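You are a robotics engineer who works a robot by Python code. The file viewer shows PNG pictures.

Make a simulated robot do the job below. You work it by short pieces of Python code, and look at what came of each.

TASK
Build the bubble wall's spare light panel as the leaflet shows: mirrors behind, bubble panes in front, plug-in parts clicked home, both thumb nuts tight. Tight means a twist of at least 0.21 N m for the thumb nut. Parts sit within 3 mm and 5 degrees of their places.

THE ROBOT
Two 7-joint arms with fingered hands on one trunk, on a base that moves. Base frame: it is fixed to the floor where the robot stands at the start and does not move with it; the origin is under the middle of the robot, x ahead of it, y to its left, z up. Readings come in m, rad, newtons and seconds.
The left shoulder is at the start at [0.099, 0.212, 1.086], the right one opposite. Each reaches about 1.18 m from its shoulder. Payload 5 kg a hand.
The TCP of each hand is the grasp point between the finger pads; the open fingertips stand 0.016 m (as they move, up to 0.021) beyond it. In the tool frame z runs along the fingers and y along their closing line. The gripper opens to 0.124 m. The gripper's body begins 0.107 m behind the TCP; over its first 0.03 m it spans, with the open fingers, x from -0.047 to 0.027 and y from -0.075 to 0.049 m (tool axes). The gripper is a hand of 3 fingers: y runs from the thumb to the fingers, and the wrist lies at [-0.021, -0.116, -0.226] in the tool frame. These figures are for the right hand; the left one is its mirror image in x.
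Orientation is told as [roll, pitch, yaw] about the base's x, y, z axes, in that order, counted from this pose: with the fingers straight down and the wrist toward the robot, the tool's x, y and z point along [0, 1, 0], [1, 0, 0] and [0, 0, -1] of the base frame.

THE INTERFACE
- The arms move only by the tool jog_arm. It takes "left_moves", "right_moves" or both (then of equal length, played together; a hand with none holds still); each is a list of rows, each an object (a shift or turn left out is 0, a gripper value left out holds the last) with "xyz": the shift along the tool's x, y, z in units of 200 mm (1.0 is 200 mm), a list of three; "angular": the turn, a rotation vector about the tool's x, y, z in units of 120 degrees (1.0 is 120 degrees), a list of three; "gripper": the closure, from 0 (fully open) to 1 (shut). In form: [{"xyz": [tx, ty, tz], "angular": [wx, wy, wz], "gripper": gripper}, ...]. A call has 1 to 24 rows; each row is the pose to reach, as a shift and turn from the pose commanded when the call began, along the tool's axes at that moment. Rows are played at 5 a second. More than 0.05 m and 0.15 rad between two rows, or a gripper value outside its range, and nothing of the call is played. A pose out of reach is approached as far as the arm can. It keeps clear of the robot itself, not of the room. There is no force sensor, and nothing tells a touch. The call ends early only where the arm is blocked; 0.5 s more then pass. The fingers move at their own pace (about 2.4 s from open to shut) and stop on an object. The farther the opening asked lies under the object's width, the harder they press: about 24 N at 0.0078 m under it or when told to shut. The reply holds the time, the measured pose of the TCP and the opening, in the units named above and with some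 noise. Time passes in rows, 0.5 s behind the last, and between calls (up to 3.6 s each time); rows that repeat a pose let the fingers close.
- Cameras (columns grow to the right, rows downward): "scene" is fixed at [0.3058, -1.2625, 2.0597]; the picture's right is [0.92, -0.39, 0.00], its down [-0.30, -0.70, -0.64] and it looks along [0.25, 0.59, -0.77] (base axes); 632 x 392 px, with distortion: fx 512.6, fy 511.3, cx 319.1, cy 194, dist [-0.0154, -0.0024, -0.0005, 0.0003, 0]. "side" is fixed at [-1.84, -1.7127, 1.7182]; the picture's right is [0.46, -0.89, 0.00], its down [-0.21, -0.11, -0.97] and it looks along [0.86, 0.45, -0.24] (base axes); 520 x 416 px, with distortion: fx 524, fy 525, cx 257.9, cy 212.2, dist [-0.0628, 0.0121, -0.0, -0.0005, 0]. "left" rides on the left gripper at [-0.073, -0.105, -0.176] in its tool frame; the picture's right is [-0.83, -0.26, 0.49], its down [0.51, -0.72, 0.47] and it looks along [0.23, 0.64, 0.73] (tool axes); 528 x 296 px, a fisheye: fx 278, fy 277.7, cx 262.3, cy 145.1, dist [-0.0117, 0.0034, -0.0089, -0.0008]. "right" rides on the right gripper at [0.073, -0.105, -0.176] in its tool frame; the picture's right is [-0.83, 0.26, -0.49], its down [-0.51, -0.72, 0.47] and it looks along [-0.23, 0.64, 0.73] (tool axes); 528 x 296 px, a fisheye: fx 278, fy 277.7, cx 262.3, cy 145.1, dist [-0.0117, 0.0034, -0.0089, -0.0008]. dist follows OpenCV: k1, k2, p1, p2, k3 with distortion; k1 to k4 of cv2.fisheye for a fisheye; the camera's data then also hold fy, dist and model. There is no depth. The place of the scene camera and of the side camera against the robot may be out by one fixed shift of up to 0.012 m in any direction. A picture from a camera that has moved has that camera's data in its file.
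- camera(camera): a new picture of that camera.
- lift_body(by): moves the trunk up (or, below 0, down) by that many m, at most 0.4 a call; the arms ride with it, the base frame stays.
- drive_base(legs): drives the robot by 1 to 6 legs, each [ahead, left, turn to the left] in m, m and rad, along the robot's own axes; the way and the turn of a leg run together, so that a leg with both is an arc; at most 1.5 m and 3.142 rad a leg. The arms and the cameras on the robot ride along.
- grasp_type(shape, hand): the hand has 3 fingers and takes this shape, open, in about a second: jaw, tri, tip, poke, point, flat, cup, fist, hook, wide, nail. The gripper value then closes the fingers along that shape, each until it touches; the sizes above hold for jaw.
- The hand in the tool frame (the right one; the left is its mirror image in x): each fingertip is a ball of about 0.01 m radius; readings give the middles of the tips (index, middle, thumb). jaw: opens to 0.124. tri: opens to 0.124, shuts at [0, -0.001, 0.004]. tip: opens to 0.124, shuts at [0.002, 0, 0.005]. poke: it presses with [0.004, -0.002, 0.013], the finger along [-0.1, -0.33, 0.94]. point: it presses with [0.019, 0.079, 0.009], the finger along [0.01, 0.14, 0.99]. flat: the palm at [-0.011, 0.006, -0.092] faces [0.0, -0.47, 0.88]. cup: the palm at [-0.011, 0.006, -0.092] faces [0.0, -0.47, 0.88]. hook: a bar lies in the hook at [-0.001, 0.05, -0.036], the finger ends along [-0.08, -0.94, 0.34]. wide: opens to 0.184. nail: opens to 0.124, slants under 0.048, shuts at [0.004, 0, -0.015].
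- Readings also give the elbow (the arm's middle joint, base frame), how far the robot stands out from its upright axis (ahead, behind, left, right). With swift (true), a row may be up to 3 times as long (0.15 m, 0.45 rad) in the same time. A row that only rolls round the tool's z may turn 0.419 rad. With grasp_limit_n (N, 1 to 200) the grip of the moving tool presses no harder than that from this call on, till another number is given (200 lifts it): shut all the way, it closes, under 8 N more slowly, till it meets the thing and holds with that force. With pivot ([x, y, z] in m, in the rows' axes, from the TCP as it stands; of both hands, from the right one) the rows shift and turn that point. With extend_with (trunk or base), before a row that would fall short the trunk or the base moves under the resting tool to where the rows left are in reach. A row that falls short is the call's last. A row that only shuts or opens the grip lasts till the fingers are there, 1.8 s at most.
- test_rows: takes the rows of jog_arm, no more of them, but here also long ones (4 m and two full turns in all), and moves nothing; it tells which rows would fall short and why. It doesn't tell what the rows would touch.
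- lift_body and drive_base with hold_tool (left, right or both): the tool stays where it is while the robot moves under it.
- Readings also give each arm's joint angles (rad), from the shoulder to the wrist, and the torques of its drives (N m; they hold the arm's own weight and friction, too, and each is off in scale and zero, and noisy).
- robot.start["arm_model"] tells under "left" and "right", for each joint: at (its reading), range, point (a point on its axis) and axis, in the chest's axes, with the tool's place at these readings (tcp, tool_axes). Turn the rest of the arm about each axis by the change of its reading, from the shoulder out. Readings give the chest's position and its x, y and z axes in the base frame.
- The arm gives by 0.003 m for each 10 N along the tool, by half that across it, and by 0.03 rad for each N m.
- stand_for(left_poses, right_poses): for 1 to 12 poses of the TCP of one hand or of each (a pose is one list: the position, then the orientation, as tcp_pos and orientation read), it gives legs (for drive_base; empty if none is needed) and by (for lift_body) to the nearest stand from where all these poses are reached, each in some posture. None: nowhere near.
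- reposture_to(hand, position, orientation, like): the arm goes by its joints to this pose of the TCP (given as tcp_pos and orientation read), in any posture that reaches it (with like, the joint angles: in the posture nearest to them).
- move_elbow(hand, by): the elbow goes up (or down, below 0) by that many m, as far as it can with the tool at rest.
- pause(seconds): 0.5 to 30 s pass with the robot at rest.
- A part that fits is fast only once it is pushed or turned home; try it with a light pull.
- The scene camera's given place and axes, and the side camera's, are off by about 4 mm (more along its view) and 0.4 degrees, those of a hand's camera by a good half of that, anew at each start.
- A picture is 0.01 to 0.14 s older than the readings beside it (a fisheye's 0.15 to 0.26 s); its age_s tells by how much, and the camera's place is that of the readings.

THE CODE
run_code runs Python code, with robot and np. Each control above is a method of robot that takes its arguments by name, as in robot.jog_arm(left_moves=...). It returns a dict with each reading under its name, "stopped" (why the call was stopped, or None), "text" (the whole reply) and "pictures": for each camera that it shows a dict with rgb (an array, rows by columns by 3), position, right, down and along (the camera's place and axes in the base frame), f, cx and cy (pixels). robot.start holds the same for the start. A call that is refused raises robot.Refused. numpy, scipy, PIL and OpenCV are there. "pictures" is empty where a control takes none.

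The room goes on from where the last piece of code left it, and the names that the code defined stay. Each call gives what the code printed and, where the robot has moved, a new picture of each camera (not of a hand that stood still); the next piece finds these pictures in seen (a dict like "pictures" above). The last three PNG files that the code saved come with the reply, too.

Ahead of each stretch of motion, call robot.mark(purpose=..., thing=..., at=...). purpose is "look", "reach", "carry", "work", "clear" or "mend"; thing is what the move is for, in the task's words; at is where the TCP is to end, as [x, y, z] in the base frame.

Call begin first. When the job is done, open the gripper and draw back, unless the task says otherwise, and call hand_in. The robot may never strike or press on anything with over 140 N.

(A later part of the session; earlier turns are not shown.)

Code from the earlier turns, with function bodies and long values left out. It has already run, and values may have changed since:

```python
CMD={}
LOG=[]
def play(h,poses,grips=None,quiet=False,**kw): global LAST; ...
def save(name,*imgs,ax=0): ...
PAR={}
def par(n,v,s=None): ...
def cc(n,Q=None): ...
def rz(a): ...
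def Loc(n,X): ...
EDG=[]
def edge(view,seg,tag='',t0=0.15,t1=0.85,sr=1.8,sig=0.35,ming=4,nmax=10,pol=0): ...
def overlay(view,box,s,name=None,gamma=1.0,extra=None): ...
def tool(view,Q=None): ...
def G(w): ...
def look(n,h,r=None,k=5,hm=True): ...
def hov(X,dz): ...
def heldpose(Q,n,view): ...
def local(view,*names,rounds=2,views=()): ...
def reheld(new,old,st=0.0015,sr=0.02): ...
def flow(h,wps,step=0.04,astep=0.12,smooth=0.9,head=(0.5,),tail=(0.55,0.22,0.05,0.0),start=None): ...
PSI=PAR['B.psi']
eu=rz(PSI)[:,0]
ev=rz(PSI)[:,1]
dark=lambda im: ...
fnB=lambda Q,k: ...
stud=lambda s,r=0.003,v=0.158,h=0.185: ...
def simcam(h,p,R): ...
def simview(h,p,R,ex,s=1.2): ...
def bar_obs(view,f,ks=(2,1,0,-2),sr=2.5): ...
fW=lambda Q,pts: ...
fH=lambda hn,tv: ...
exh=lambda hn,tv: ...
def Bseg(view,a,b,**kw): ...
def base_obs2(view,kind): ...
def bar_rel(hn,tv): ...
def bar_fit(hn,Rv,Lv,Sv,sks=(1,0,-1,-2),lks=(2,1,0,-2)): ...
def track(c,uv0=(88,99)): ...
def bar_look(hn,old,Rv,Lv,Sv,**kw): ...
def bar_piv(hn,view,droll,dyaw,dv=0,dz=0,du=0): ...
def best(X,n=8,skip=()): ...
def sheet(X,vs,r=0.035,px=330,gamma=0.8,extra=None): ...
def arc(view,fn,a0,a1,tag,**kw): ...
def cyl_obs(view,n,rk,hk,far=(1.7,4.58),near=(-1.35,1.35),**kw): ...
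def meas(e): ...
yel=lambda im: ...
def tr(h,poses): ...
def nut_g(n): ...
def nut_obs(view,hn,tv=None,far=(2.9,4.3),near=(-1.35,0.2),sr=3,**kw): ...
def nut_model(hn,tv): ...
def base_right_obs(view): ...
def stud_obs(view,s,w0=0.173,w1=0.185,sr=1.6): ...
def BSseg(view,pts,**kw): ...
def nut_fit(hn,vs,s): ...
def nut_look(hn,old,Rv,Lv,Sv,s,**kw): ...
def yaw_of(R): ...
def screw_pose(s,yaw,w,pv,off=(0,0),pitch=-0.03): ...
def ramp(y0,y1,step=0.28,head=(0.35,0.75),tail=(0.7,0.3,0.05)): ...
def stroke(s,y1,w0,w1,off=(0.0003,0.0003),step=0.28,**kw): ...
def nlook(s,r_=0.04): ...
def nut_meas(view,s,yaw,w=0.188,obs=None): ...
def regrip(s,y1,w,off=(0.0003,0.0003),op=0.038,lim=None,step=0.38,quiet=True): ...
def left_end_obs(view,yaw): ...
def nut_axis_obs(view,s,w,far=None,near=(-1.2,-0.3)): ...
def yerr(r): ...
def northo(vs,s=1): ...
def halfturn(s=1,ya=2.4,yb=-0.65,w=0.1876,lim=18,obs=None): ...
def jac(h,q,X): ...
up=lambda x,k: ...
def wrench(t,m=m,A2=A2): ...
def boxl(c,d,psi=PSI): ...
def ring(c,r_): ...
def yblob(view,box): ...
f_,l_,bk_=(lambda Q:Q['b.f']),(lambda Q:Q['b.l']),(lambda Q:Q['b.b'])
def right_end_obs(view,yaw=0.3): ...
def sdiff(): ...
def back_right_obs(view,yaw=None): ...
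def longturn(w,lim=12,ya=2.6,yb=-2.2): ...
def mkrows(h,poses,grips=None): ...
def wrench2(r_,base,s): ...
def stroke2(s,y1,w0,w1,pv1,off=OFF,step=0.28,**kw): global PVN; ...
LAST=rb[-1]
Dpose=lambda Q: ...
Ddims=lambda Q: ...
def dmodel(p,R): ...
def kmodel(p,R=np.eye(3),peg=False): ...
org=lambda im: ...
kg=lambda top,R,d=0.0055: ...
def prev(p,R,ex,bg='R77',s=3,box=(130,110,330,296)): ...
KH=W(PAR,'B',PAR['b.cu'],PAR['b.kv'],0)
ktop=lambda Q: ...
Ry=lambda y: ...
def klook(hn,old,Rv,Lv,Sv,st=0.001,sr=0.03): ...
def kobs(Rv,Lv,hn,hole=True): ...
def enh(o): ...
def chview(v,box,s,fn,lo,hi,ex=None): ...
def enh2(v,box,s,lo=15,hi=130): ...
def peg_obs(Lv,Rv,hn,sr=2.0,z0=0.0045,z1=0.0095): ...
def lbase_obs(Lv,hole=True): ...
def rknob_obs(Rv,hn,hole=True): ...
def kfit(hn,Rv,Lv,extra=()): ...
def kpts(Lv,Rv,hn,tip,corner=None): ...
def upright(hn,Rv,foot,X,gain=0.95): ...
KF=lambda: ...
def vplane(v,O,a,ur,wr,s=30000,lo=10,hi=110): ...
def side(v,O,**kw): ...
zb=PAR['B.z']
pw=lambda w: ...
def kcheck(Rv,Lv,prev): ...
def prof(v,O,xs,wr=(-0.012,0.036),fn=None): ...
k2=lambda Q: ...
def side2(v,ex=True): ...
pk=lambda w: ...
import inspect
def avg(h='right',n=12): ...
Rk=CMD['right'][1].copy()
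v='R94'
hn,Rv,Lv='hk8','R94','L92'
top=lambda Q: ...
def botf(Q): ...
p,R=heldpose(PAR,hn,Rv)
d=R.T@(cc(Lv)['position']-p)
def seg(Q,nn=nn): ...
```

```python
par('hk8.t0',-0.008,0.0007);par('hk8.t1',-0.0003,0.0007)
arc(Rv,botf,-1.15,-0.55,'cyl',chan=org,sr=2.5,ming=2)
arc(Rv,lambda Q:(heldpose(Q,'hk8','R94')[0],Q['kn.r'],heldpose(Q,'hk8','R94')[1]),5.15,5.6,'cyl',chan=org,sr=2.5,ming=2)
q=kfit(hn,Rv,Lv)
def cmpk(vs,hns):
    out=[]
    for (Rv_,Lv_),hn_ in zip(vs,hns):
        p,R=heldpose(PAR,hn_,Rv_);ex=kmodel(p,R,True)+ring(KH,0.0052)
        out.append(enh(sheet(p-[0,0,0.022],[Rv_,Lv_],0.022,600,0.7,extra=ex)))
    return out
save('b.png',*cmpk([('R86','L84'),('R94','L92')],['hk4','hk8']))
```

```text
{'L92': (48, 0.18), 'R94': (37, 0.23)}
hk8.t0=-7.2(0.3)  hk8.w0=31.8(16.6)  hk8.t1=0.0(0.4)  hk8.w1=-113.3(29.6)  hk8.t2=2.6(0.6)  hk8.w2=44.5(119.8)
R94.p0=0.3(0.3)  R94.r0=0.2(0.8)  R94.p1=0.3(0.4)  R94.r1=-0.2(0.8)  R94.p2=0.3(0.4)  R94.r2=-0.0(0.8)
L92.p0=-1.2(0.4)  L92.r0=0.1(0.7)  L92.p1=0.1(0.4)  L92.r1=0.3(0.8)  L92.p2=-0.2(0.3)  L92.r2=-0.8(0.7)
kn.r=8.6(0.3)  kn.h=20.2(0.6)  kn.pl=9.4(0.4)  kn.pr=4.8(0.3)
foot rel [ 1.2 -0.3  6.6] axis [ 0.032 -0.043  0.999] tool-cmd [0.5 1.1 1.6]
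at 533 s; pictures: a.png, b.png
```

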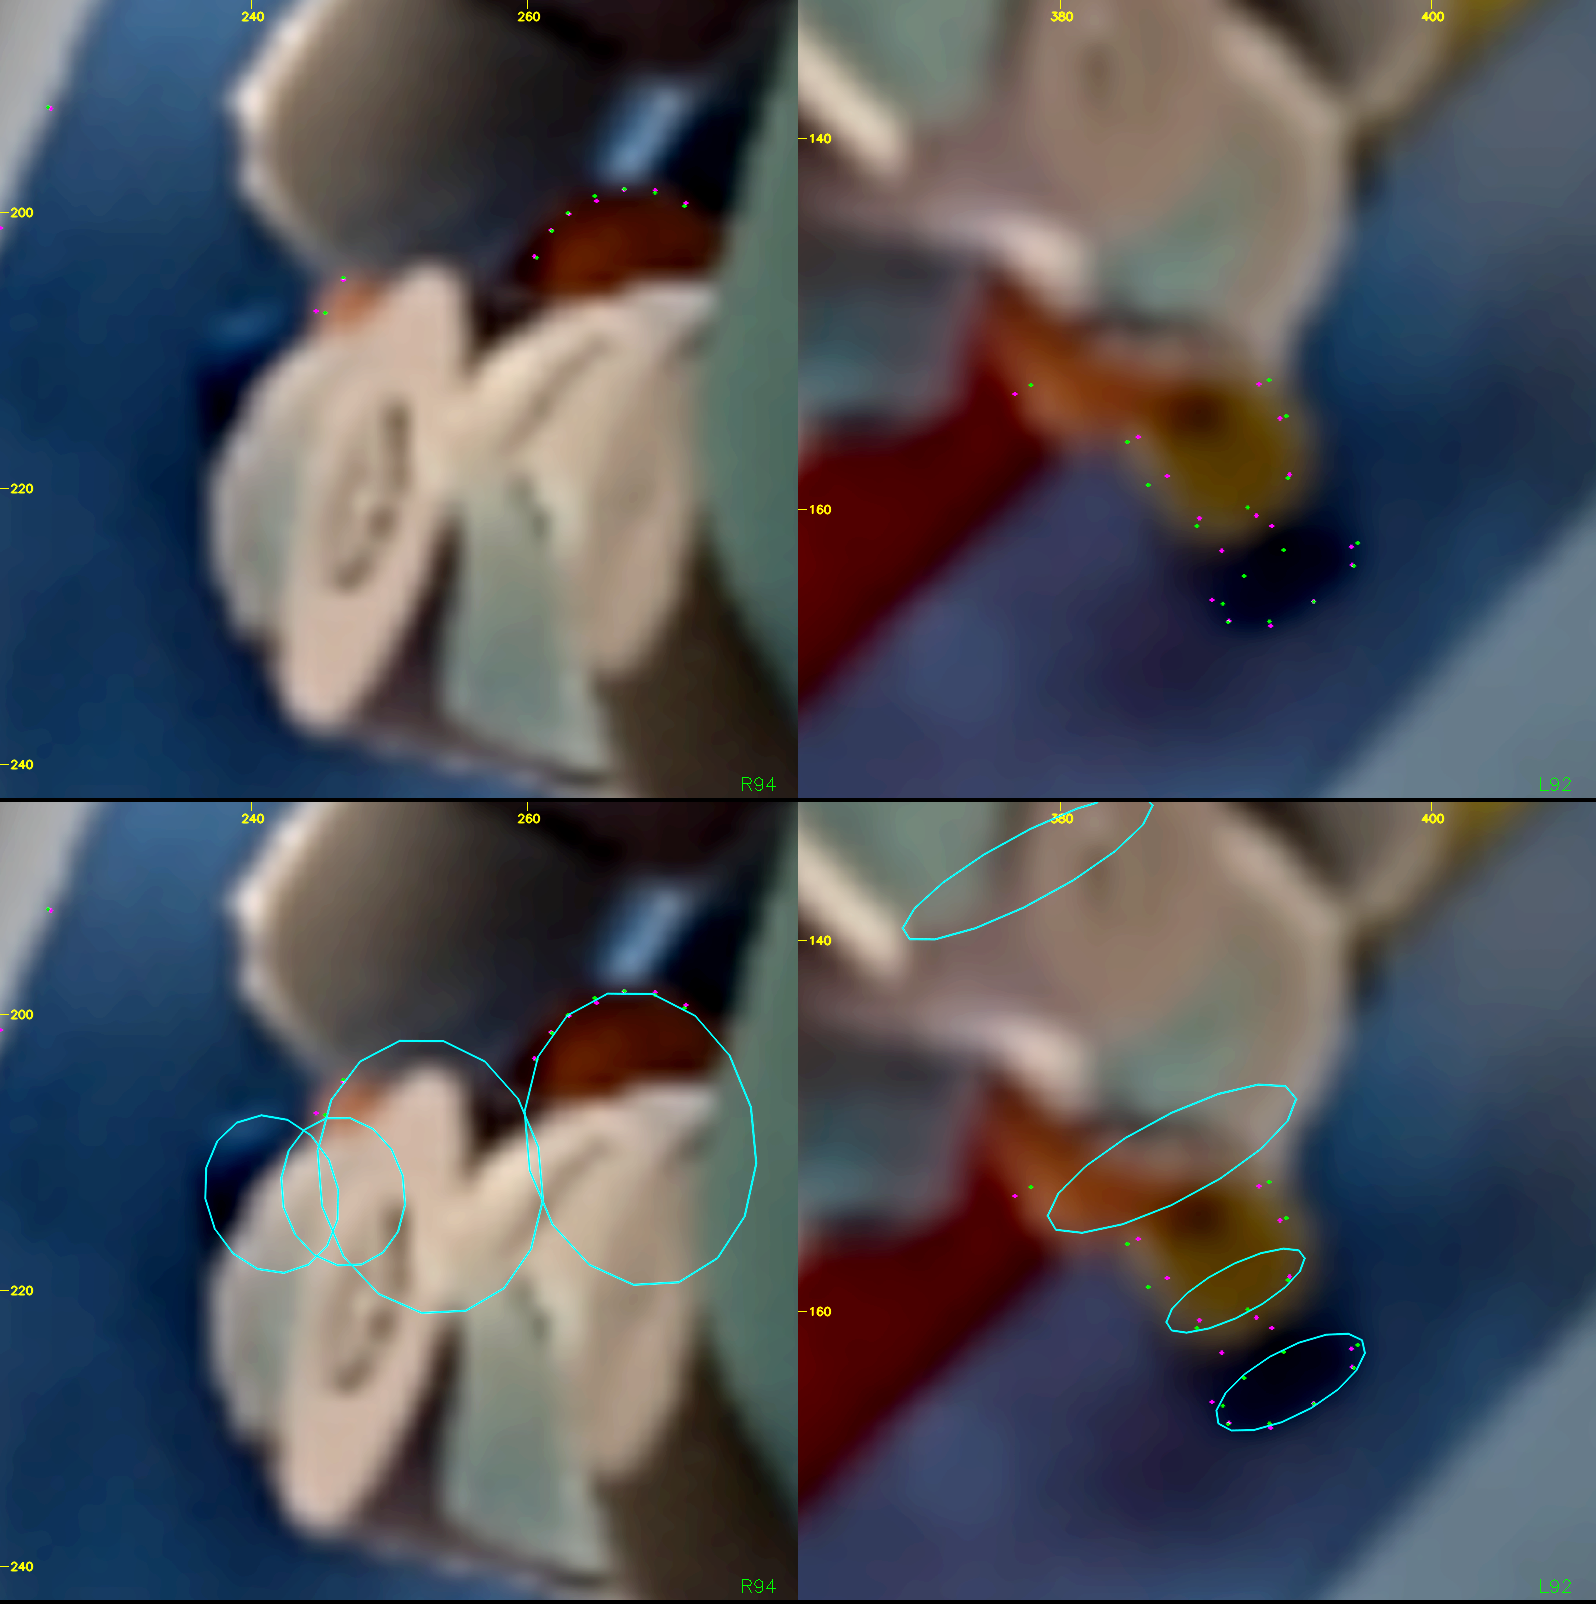

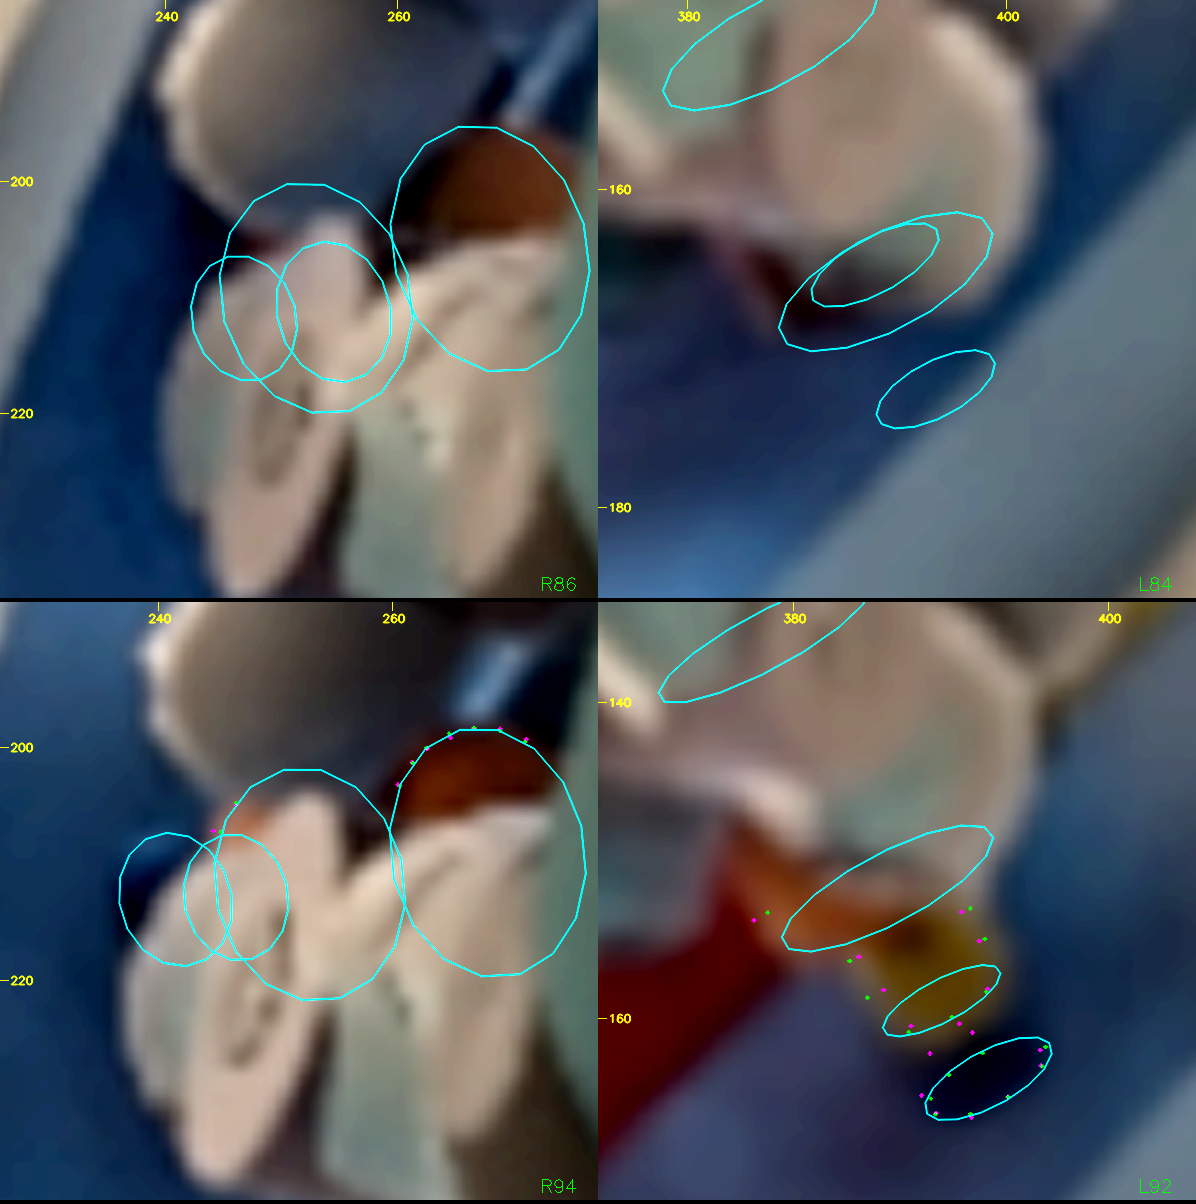

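```python
p,R=heldpose(PAR,'hk8','R94');F=p+R@np.array(KF())
X=F+(-0.0010)*eu+0.0002*ev
pn,Rn=upright('hk8','R94',KF(),X,gain=0.7)
print(np.round(Loc('B',pn)*1e3,1),np.round(rz(PSI).T@Rn,3))
p2=pn.copy();pk2=lambda w:np.r_[p2[:2],zb+w]
w0=pn[2]-zb
robot.mark(purpose='mend',thing='knob',at=list(map(float,pk2(0.0235))))
r=play('right',[(pk2(w),Rn) for w in(w0-0.002,w0-0.0045,w0-0.007,w0-0.0095,w0-0.0115,w0-0.012,w0-0.012)])
print(r['right_fingertips'])
kcheck('R95','L93',[('R94','L92')])
```

```text
[-60.6 118.5  35.9] [[-0.981  0.001  0.194]
 [-0.016  0.996 -0.087]
 [-0.193 -0.088 -0.977]]
right t 534.6 stop None pos [ 0.6906 -0.1525  0.8985] err mm [0.8 1.3 1.5] rot err [ 0.002  0.004 -0.004] open 0.0046
   q [-0.166, 2.36, 0.663, 2.007, 2.197, -0.55, -0.74] tq [30.64, 7.45, 11.31, -6.4, 0.06, 0.9, -0.07]
[[0.0087, 0.0054, 0.0048], [-0.0162, 0.0131, 0.0063], [0.002, -0.0149, 0.0031]]
{'L93': (32, 0.11)}
{'R95': (27, 0.26)}
[-0.0602  0.1205  0.0263]
at 535 s; pictures: scene, right, side, a.png
```

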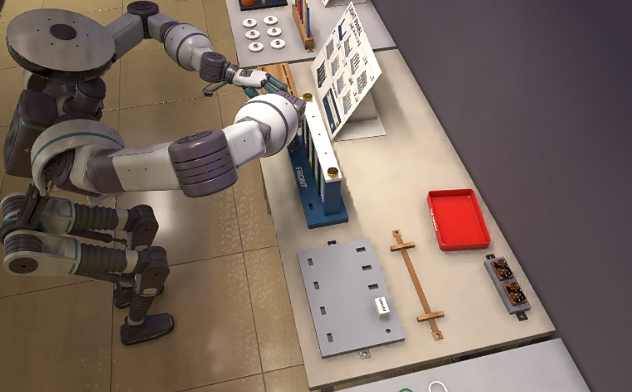

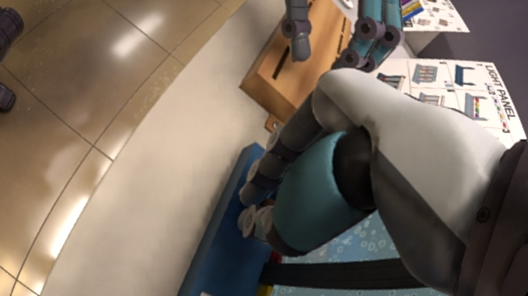

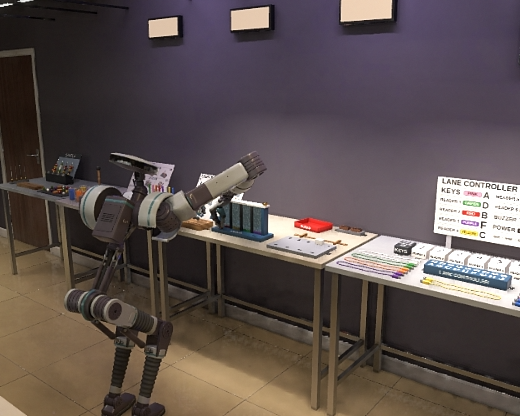

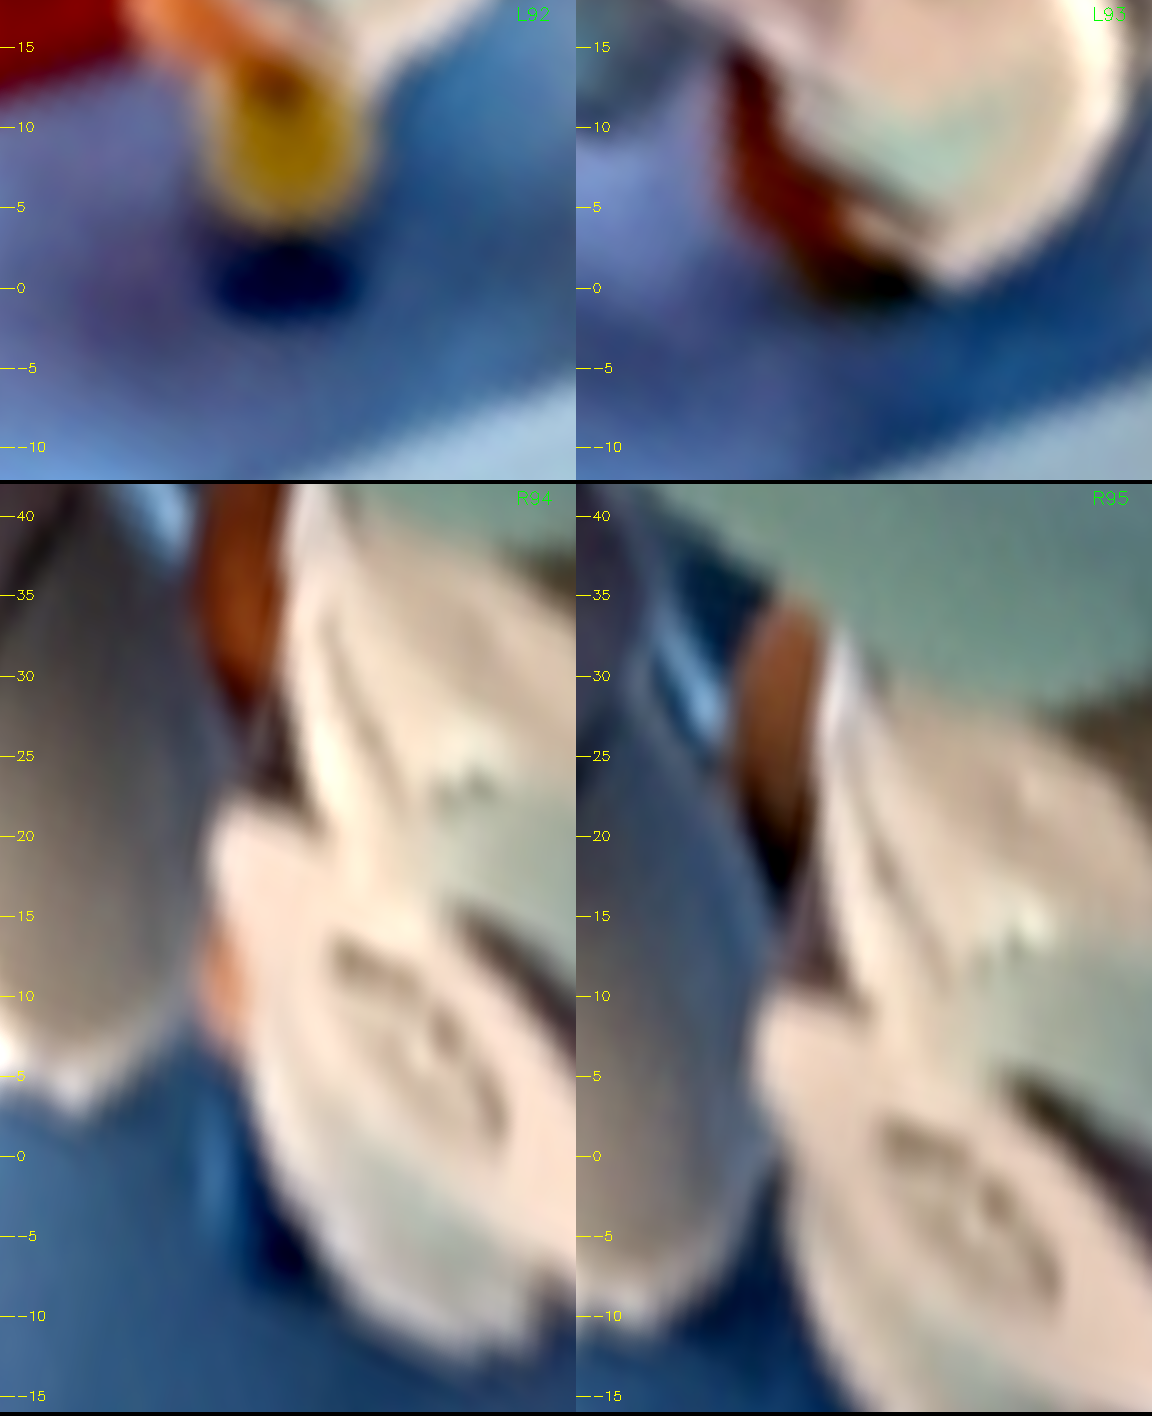

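```python
def force(r,r0,h='right'):
    q=r[h+'_joint angles'];J=jac(h,q,np.array(r[h+'_tcp_pos']));dt=np.array(r[h+'_joint torques'])-np.array(r0)
    Wt=np.array([1/2,1/1.5,1/1.2,1/1.2,1/0.4,1/0.4,1/0.3])
    F=np.linalg.lstsq(J[:3].T*Wt[:,None],dt*Wt,rcond=None)[0];return np.round(rz(PSI).T@F,1)
T0=np.array([33.3,7.6,13.2,-6.8,0.5,1.0,-0.15])
robot.mark(purpose='work',thing='knob',at=list(map(float,pk2(0.019))))
r=play('right',[(pk2(w),Rn) for w in(0.0215,0.0185,0.014,0.009,0.004,0.0,0.0,0.0)],grasp_limit_n=200)
print(r['right_fingertips'],np.round(Loc('B',np.array(r['right_tcp_pos']))*1e3,1),force(r,T0))
kcheck('R96','L94',[('R88','L86')])
```

```text
right t 536.3 stop None pos [ 0.6878 -0.1518  0.8902] err mm [-2.   2.  17.1] rot err [ 0.005 -0.007 -0.006] open 0.0035
   q [-0.178, 2.361, 0.653, 2.016, 2.173, -0.517, -0.726] tq [14.81, 7.15, 2.72, 0.07, -0.67, -1.3, -0.33]
[[0.0066, -0.0005, 0.002], [-0.016, 0.0116, 0.0047], [0.0018, -0.0124, 0.0031]] [-62.9 120.1  17.1] [  0.4   1.5 -28.5]
{'L94': (30, 0.15)}
{'R96': (25, 0.38)}
[-0.0631  0.1207  0.0167]
at 536 s; pictures: scene, right, side, a.png
```

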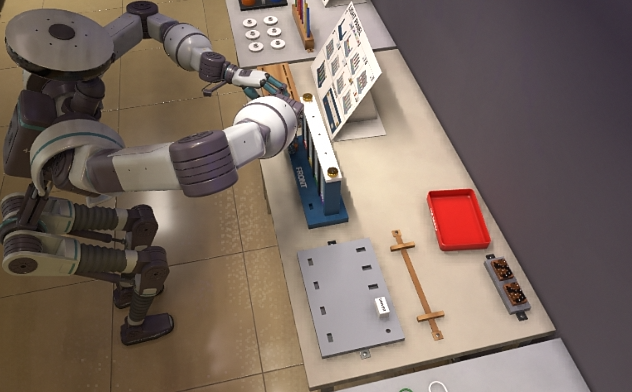

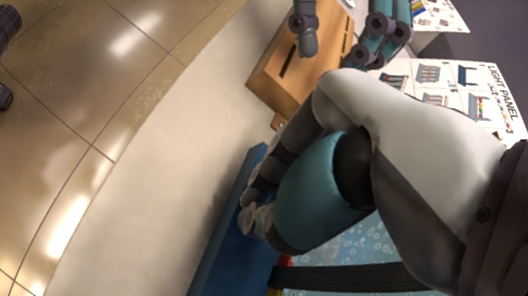

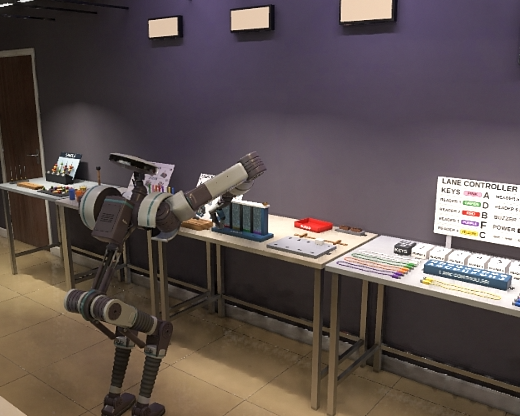

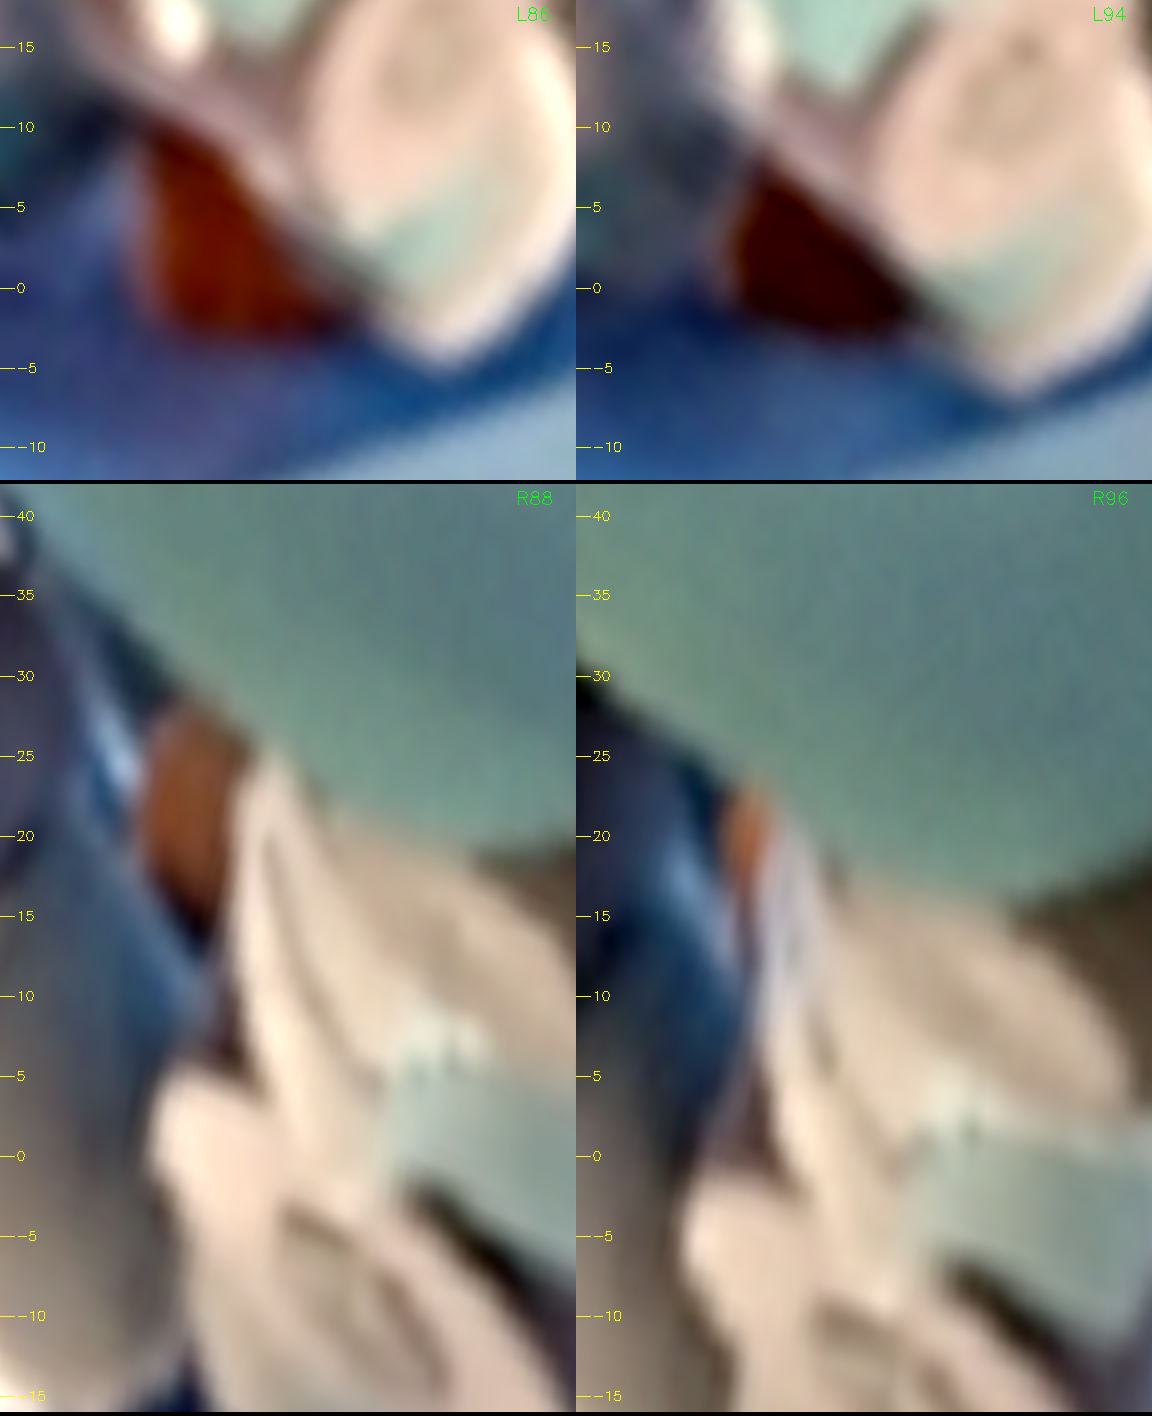

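```python
save('a.png',np.concatenate([side(v,KH,ur=(-0.014,0.014),wr=(-0.008,0.028),s=13000,lo=20,hi=100) for v in['L84','L85','L86','L87','L88']],1),np.concatenate([side(v,KH,ur=(-0.014,0.014),wr=(-0.008,0.028),s=13000,lo=20,hi=100) for v in['L89','L90','L93','L94','L88']],1))
save('b.png',np.concatenate([side(v,KH,ur=(-0.014,0.014),wr=(-0.012,0.038),s=13000,lo=15,hi=120) for v in['R86','R87','R88','R89','R90']],1),np.concatenate([side(v,KH,ur=(-0.014,0.014),wr=(-0.012,0.038),s=13000,lo=15,hi=120) for v in['R91','R92','R95','R96','R90']],1))
for v in ['R86','R87','R88','R89','R90','R91','R92','R95','R96']: print(v,np.round(Loc('B',tool(v)[0])*1e3,1))
for e in LOG[-11:]:
    r=e['r'];print(r['time'],np.round(Loc('B',e['cmd'][0])*1e3,1),force(r,T0))
```

```text
R86 [-59.8 119.4  18.9]
R87 [-59.8 118.2  25.8]
R88 [-60.1 119.3  19.1]
R89 [-59.  118.3  26. ]
R90 [-70.2 119.   57.2]
R91 [-59.7 119.6  21.1]
R92 [-59.2 118.7  27.4]
R95 [-60.2 120.5  26.3]
R96 [-63.1 120.7  16.7]
517.9 [-58.9 117.5  25.6] [-0.6 -0.5 -0.9]
519.6 [-58.9 117.5   8.1] [ -2.4   4.5 -21. ]
521.0 [-58.9 117.5  26.4] [-1.4  0.8  5.5]
522.9 [-58.5 117.1   3. ] [  4.    7.3 -29.6]
525.0 [-58.5 117.1  27. ] [0.5 0.  4.1]
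527.8 [-70.5 117.1  57. ] [ 0.3  0.6 -2.1]
530.8 [-58.9 117.5  20.7] [-0.5  0.1  0.8]
532.0 [-58.9 117.5  27.5] [ 0.6 -0.7  3.7]
533.1 [-58.9 117.5  36. ] [-0.2 -1.2  1.2]
534.6 [-60.6 118.5  23.9] [ 1.5  0.4 -4.9]
536.3 [-60.6 118.5   0. ] [  0.4   1.5 -28.5]
at 536 s; pictures: a.png, b.png
```

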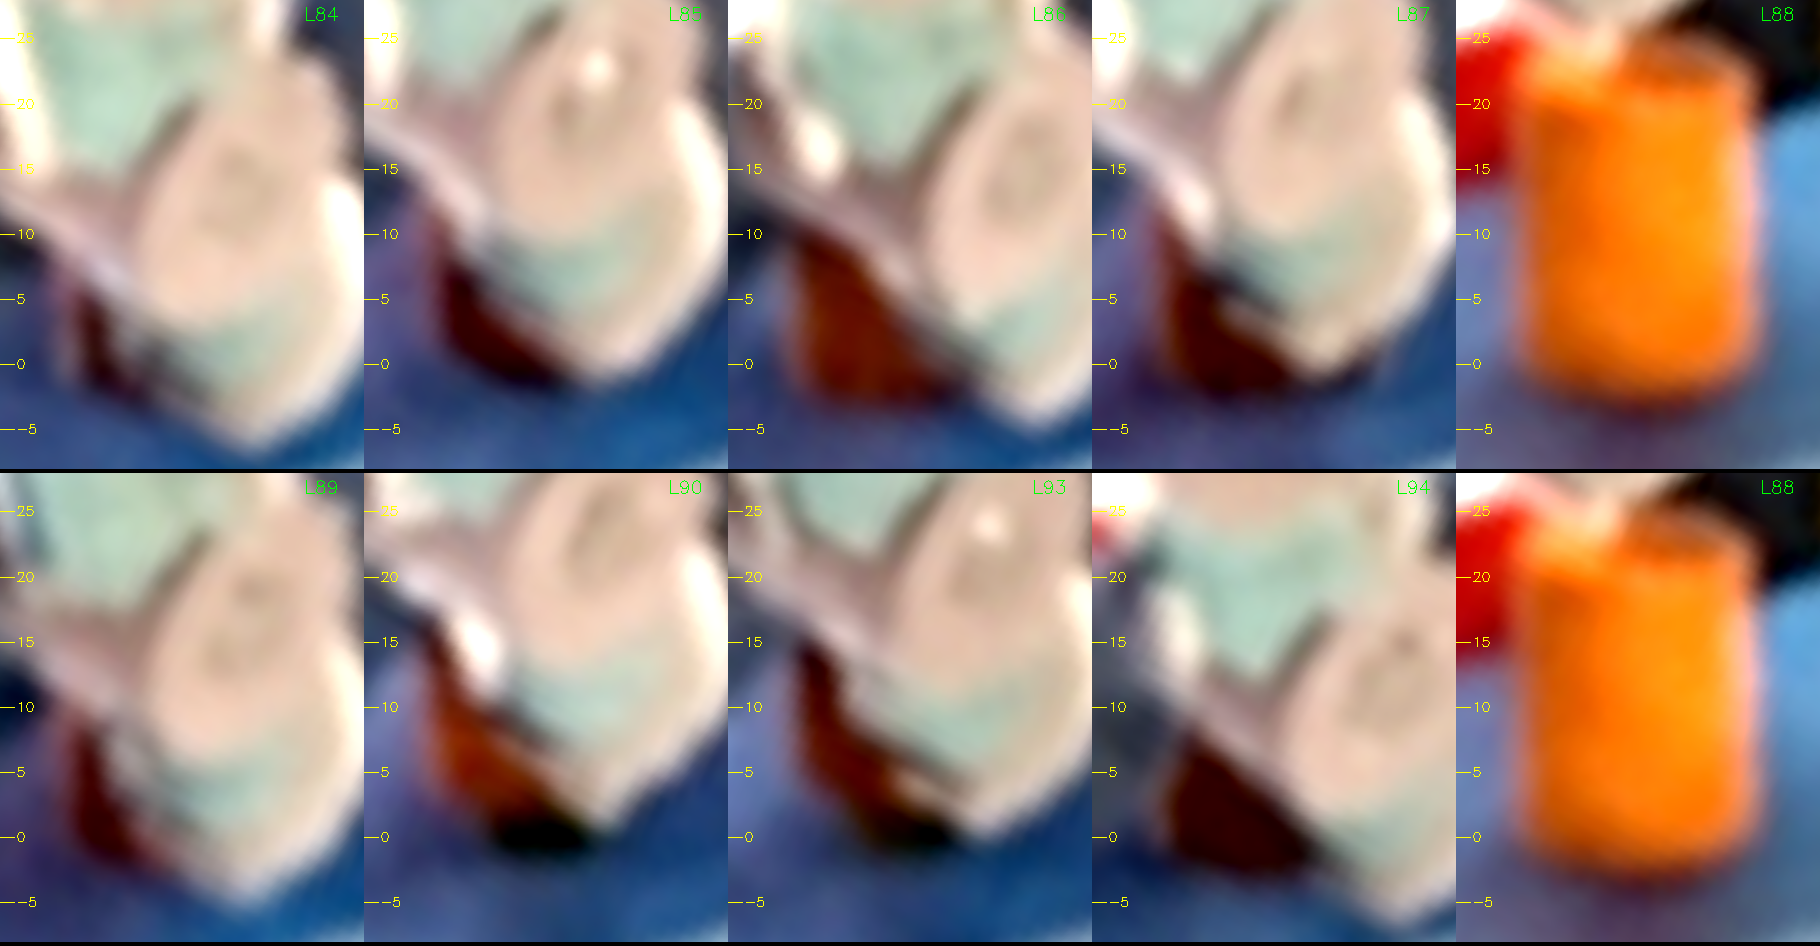

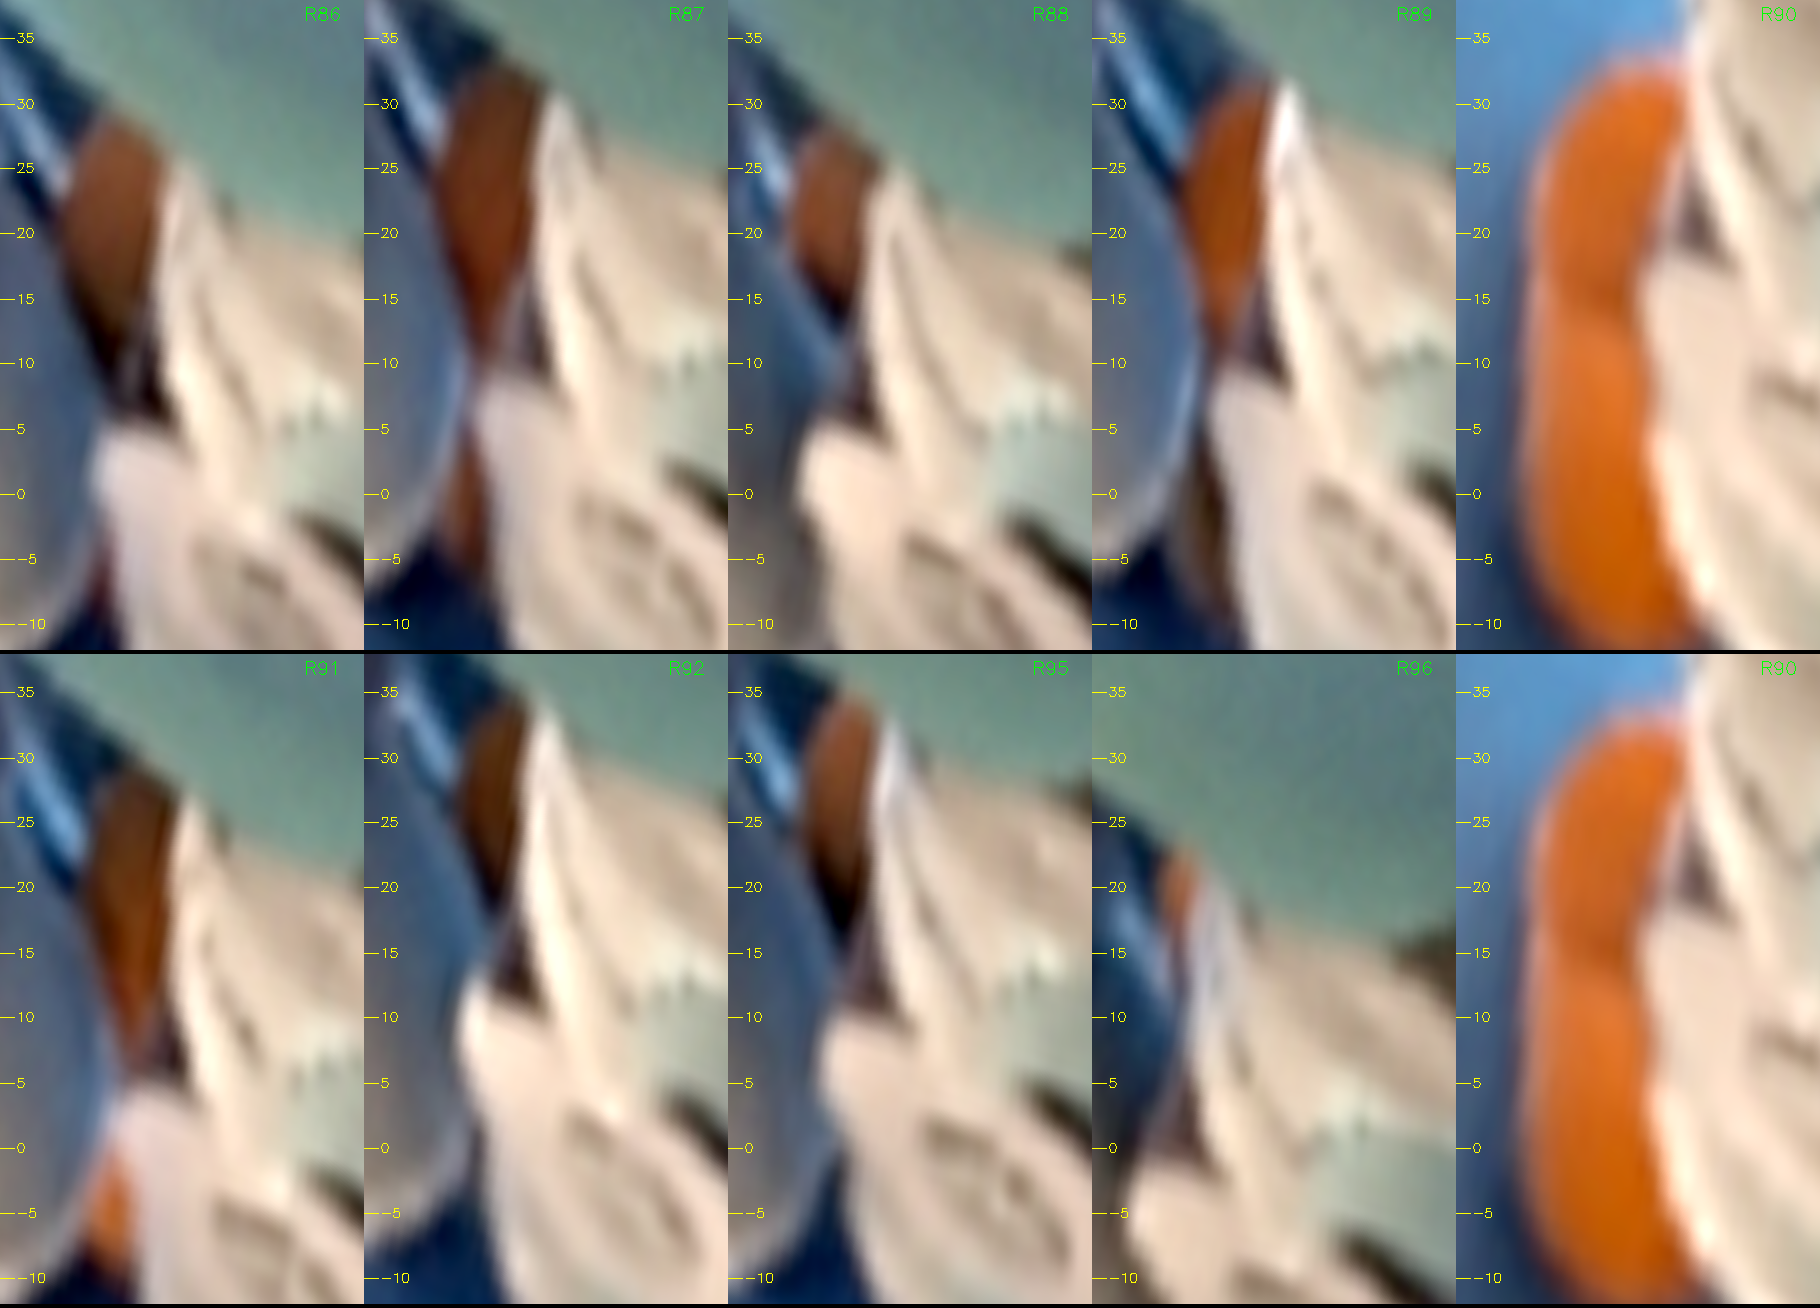

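```python
p3=p2+(-0.0008)*eu+0.0008*ev;pk3=lambda w:np.r_[p3[:2],zb+w]
robot.mark(purpose='work',thing='knob',at=list(map(float,pk3(0.025))))
r=play('right',[(pk3(w),Rn) for w in(0.008,0.016,0.021,0.024,0.0255,0.0255,0.0255)],grasp_limit_n=6)
print(r['right_fingertips'],np.round(Loc('B',np.array(r['right_tcp_pos']))*1e3,1),force(r,T0))
kcheck('R97','L95',[('R87','L85'),('R89','L87'),('R96','L94')])
```

```text
right t 537.8 stop None pos [ 0.6888 -0.1526  0.8986] err mm [-0.4  0.3 -0. ] rot err [ 0.002  0.005 -0.003] open 0.0006
   q [-0.171, 2.356, 0.67, 2.009, 2.187, -0.553, -0.73] tq [37.08, 7.63, 14.78, -8.95, 0.12, 1.65, -0.26]
[[0.0076, 0.0031, 0.004], [-0.0165, 0.0131, 0.0067], [0.0016, -0.0144, 0.0047]] [-61.8 119.5  25.5] [ 2.5 -0.6  4.3]
{'L95': (32, 0.12)}
{'R97': (26, 0.21)}
[-0.0615  0.1211  0.0257]
at 538 s; pictures: scene, right, side
```

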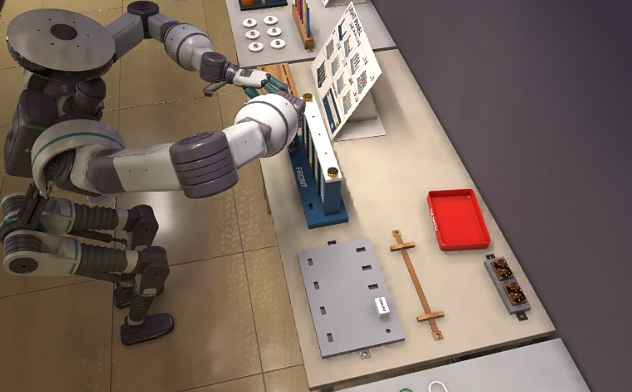

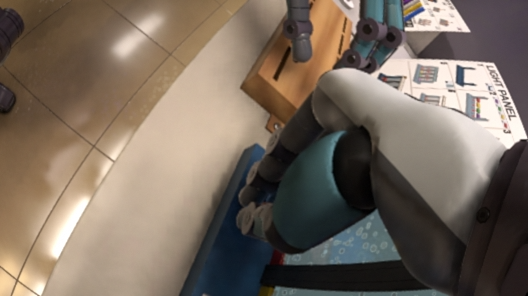

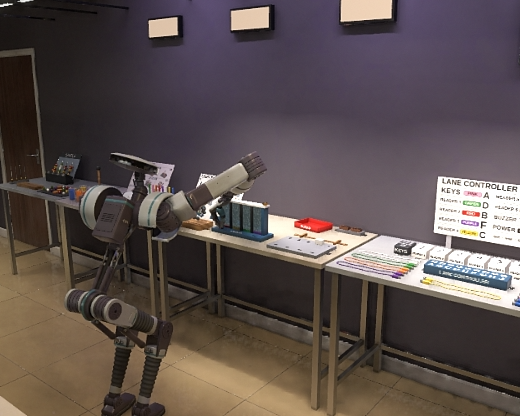

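```python
save('a.png',np.concatenate([side(v,KH,ur=(-0.014,0.014),wr=(-0.008,0.02),s=13000,lo=20,hi=90) for v in['L86','L85','L87','L94','L95']],1),np.concatenate([side(v,KH,ur=(-0.014,0.014),wr=(-0.012,0.038),s=13000,lo=15,hi=120) for v in['R88','R87','R89','R96','R97']],1))
```

```text
at 538 s; pictures: a.png
```

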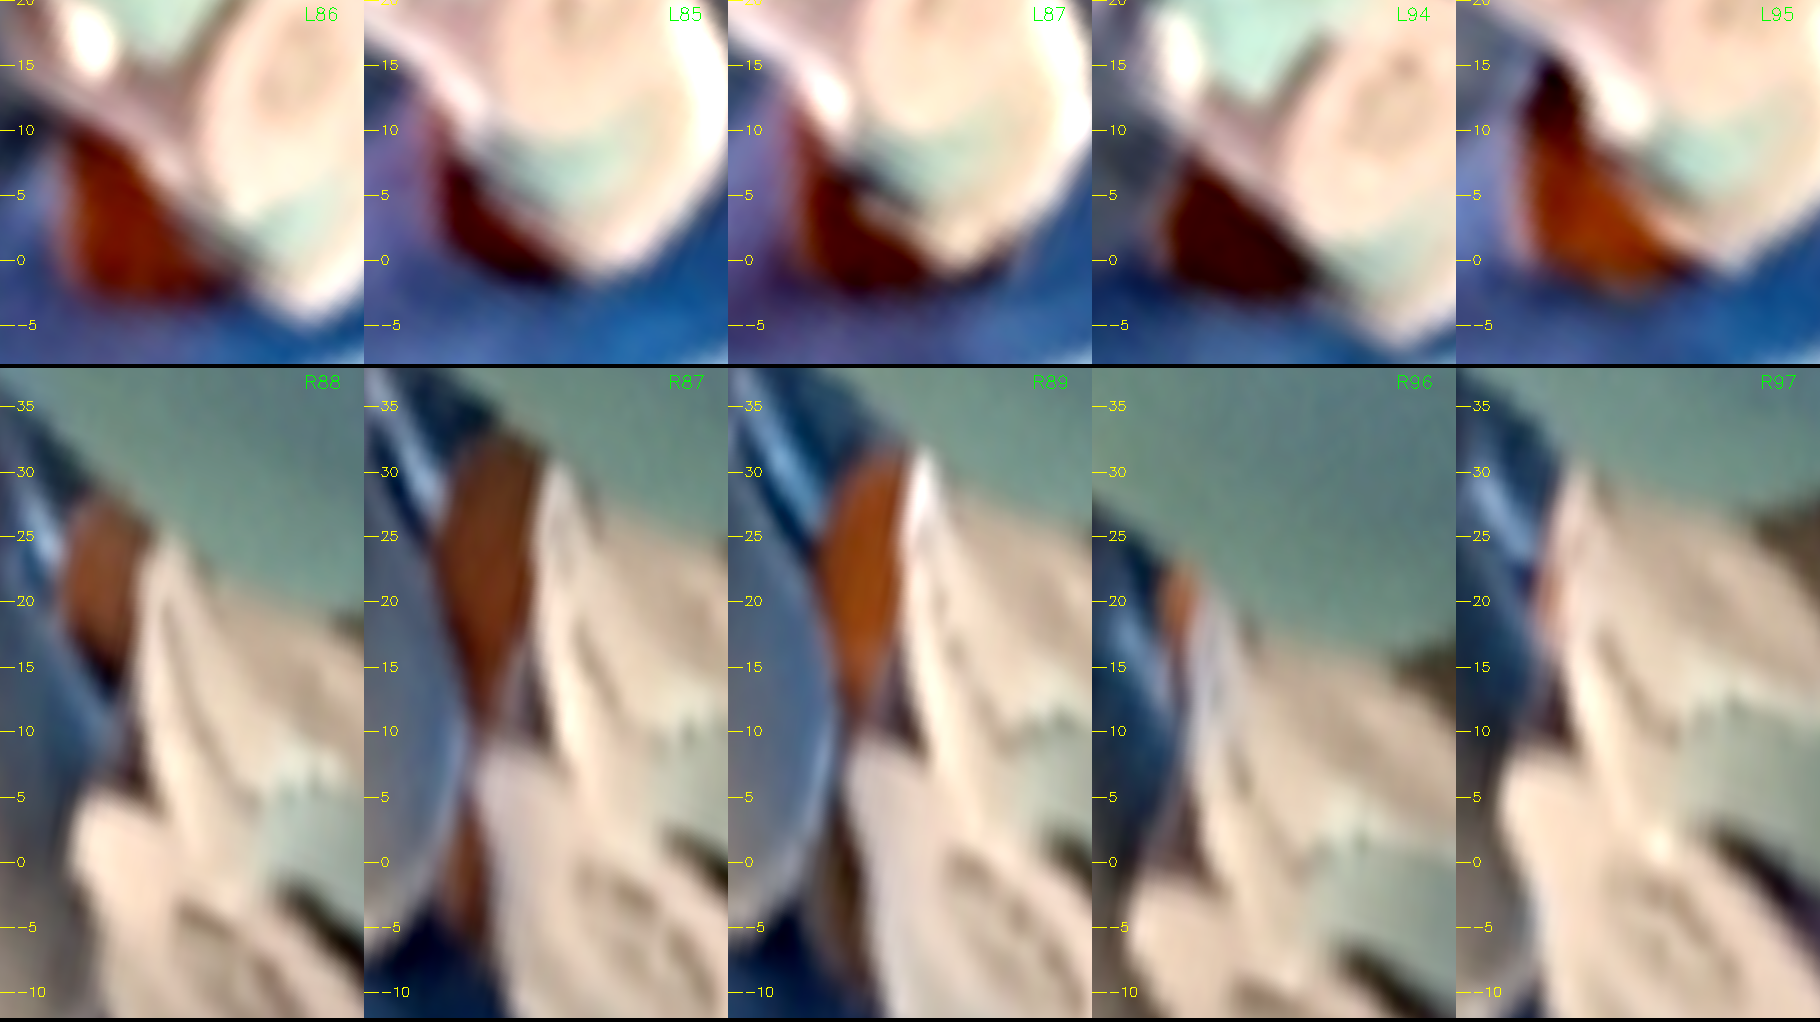

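```python
pR90=LOG[-7]['cmd'];print(np.round(Loc('B',pR90[0])*1e3,1),LOG[-7]['r']['time'])
assert abs(LOG[-7]['r']['time']-527.8)<0.1
p0=CMD['right'][0].copy()
robot.mark(purpose='clear',thing='knob',at=list(map(float,pR90[0])))
ps=[(p0,Rn),(hov(p0,0.001),Rn)]+flow('right',[(hov(p0,0.016)-0.003*eu,Rn),(pR90[0],pR90[1])],step=0.012,start=(hov(p0,0.001),Rn))
r=play('right',ps,G(0.032),grasp_limit_n=200)
look('R98','right',k=12,hm=False);look('L96','left',k=24,hm=False)
lbase_obs('L96',hole=False);local('L96');v='R98'
Bseg(v,lambda Q:(f_(Q),0.18,-Q['b.t']),lambda Q:(f_(Q),0.05,-Q['b.t']),t0=0.05,t1=0.95,nmax=12,sr=2.5)
Bseg(v,lambda Q:(f_(Q),0.18,0),lambda Q:(f_(Q),0.05,0),t0=0.05,t1=0.95,nmax=12,sr=2.0)
Bseg(v,lambda Q:(f_(Q),l_(Q),0),lambda Q:(-0.058,l_(Q),0),t0=0.1,t1=0.9,nmax=5,sr=2.5);local(v);print(Loc('B',tool(v)[0]))
save('b.png',np.concatenate([side(v,KH,ur=(-0.014,0.014),wr=(-0.016,0.038),s=16000,lo=20,hi=170) for v in['L88','L96','R90','R98']],1))
```

```text
[-70.5 117.1  57. ] 527.8
right t 541.0 stop None pos [ 0.6821 -0.1539  0.9308] err mm [ 2.3 -0.4  0.7] rot err [-0.003 -0.002 -0.003] open 0.0327
   q [-0.134, 2.318, 0.696, 2.018, 2.238, -0.604, -0.749] tq [32.41, 7.14, 13.19, -7.66, 0.59, 0.9, -0.08]
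{'L96': (32, 0.2)}
{'R98': (27, 0.26)}
[-0.0696  0.1182  0.0572]
at 541 s; pictures: scene, right, side, b.png
```

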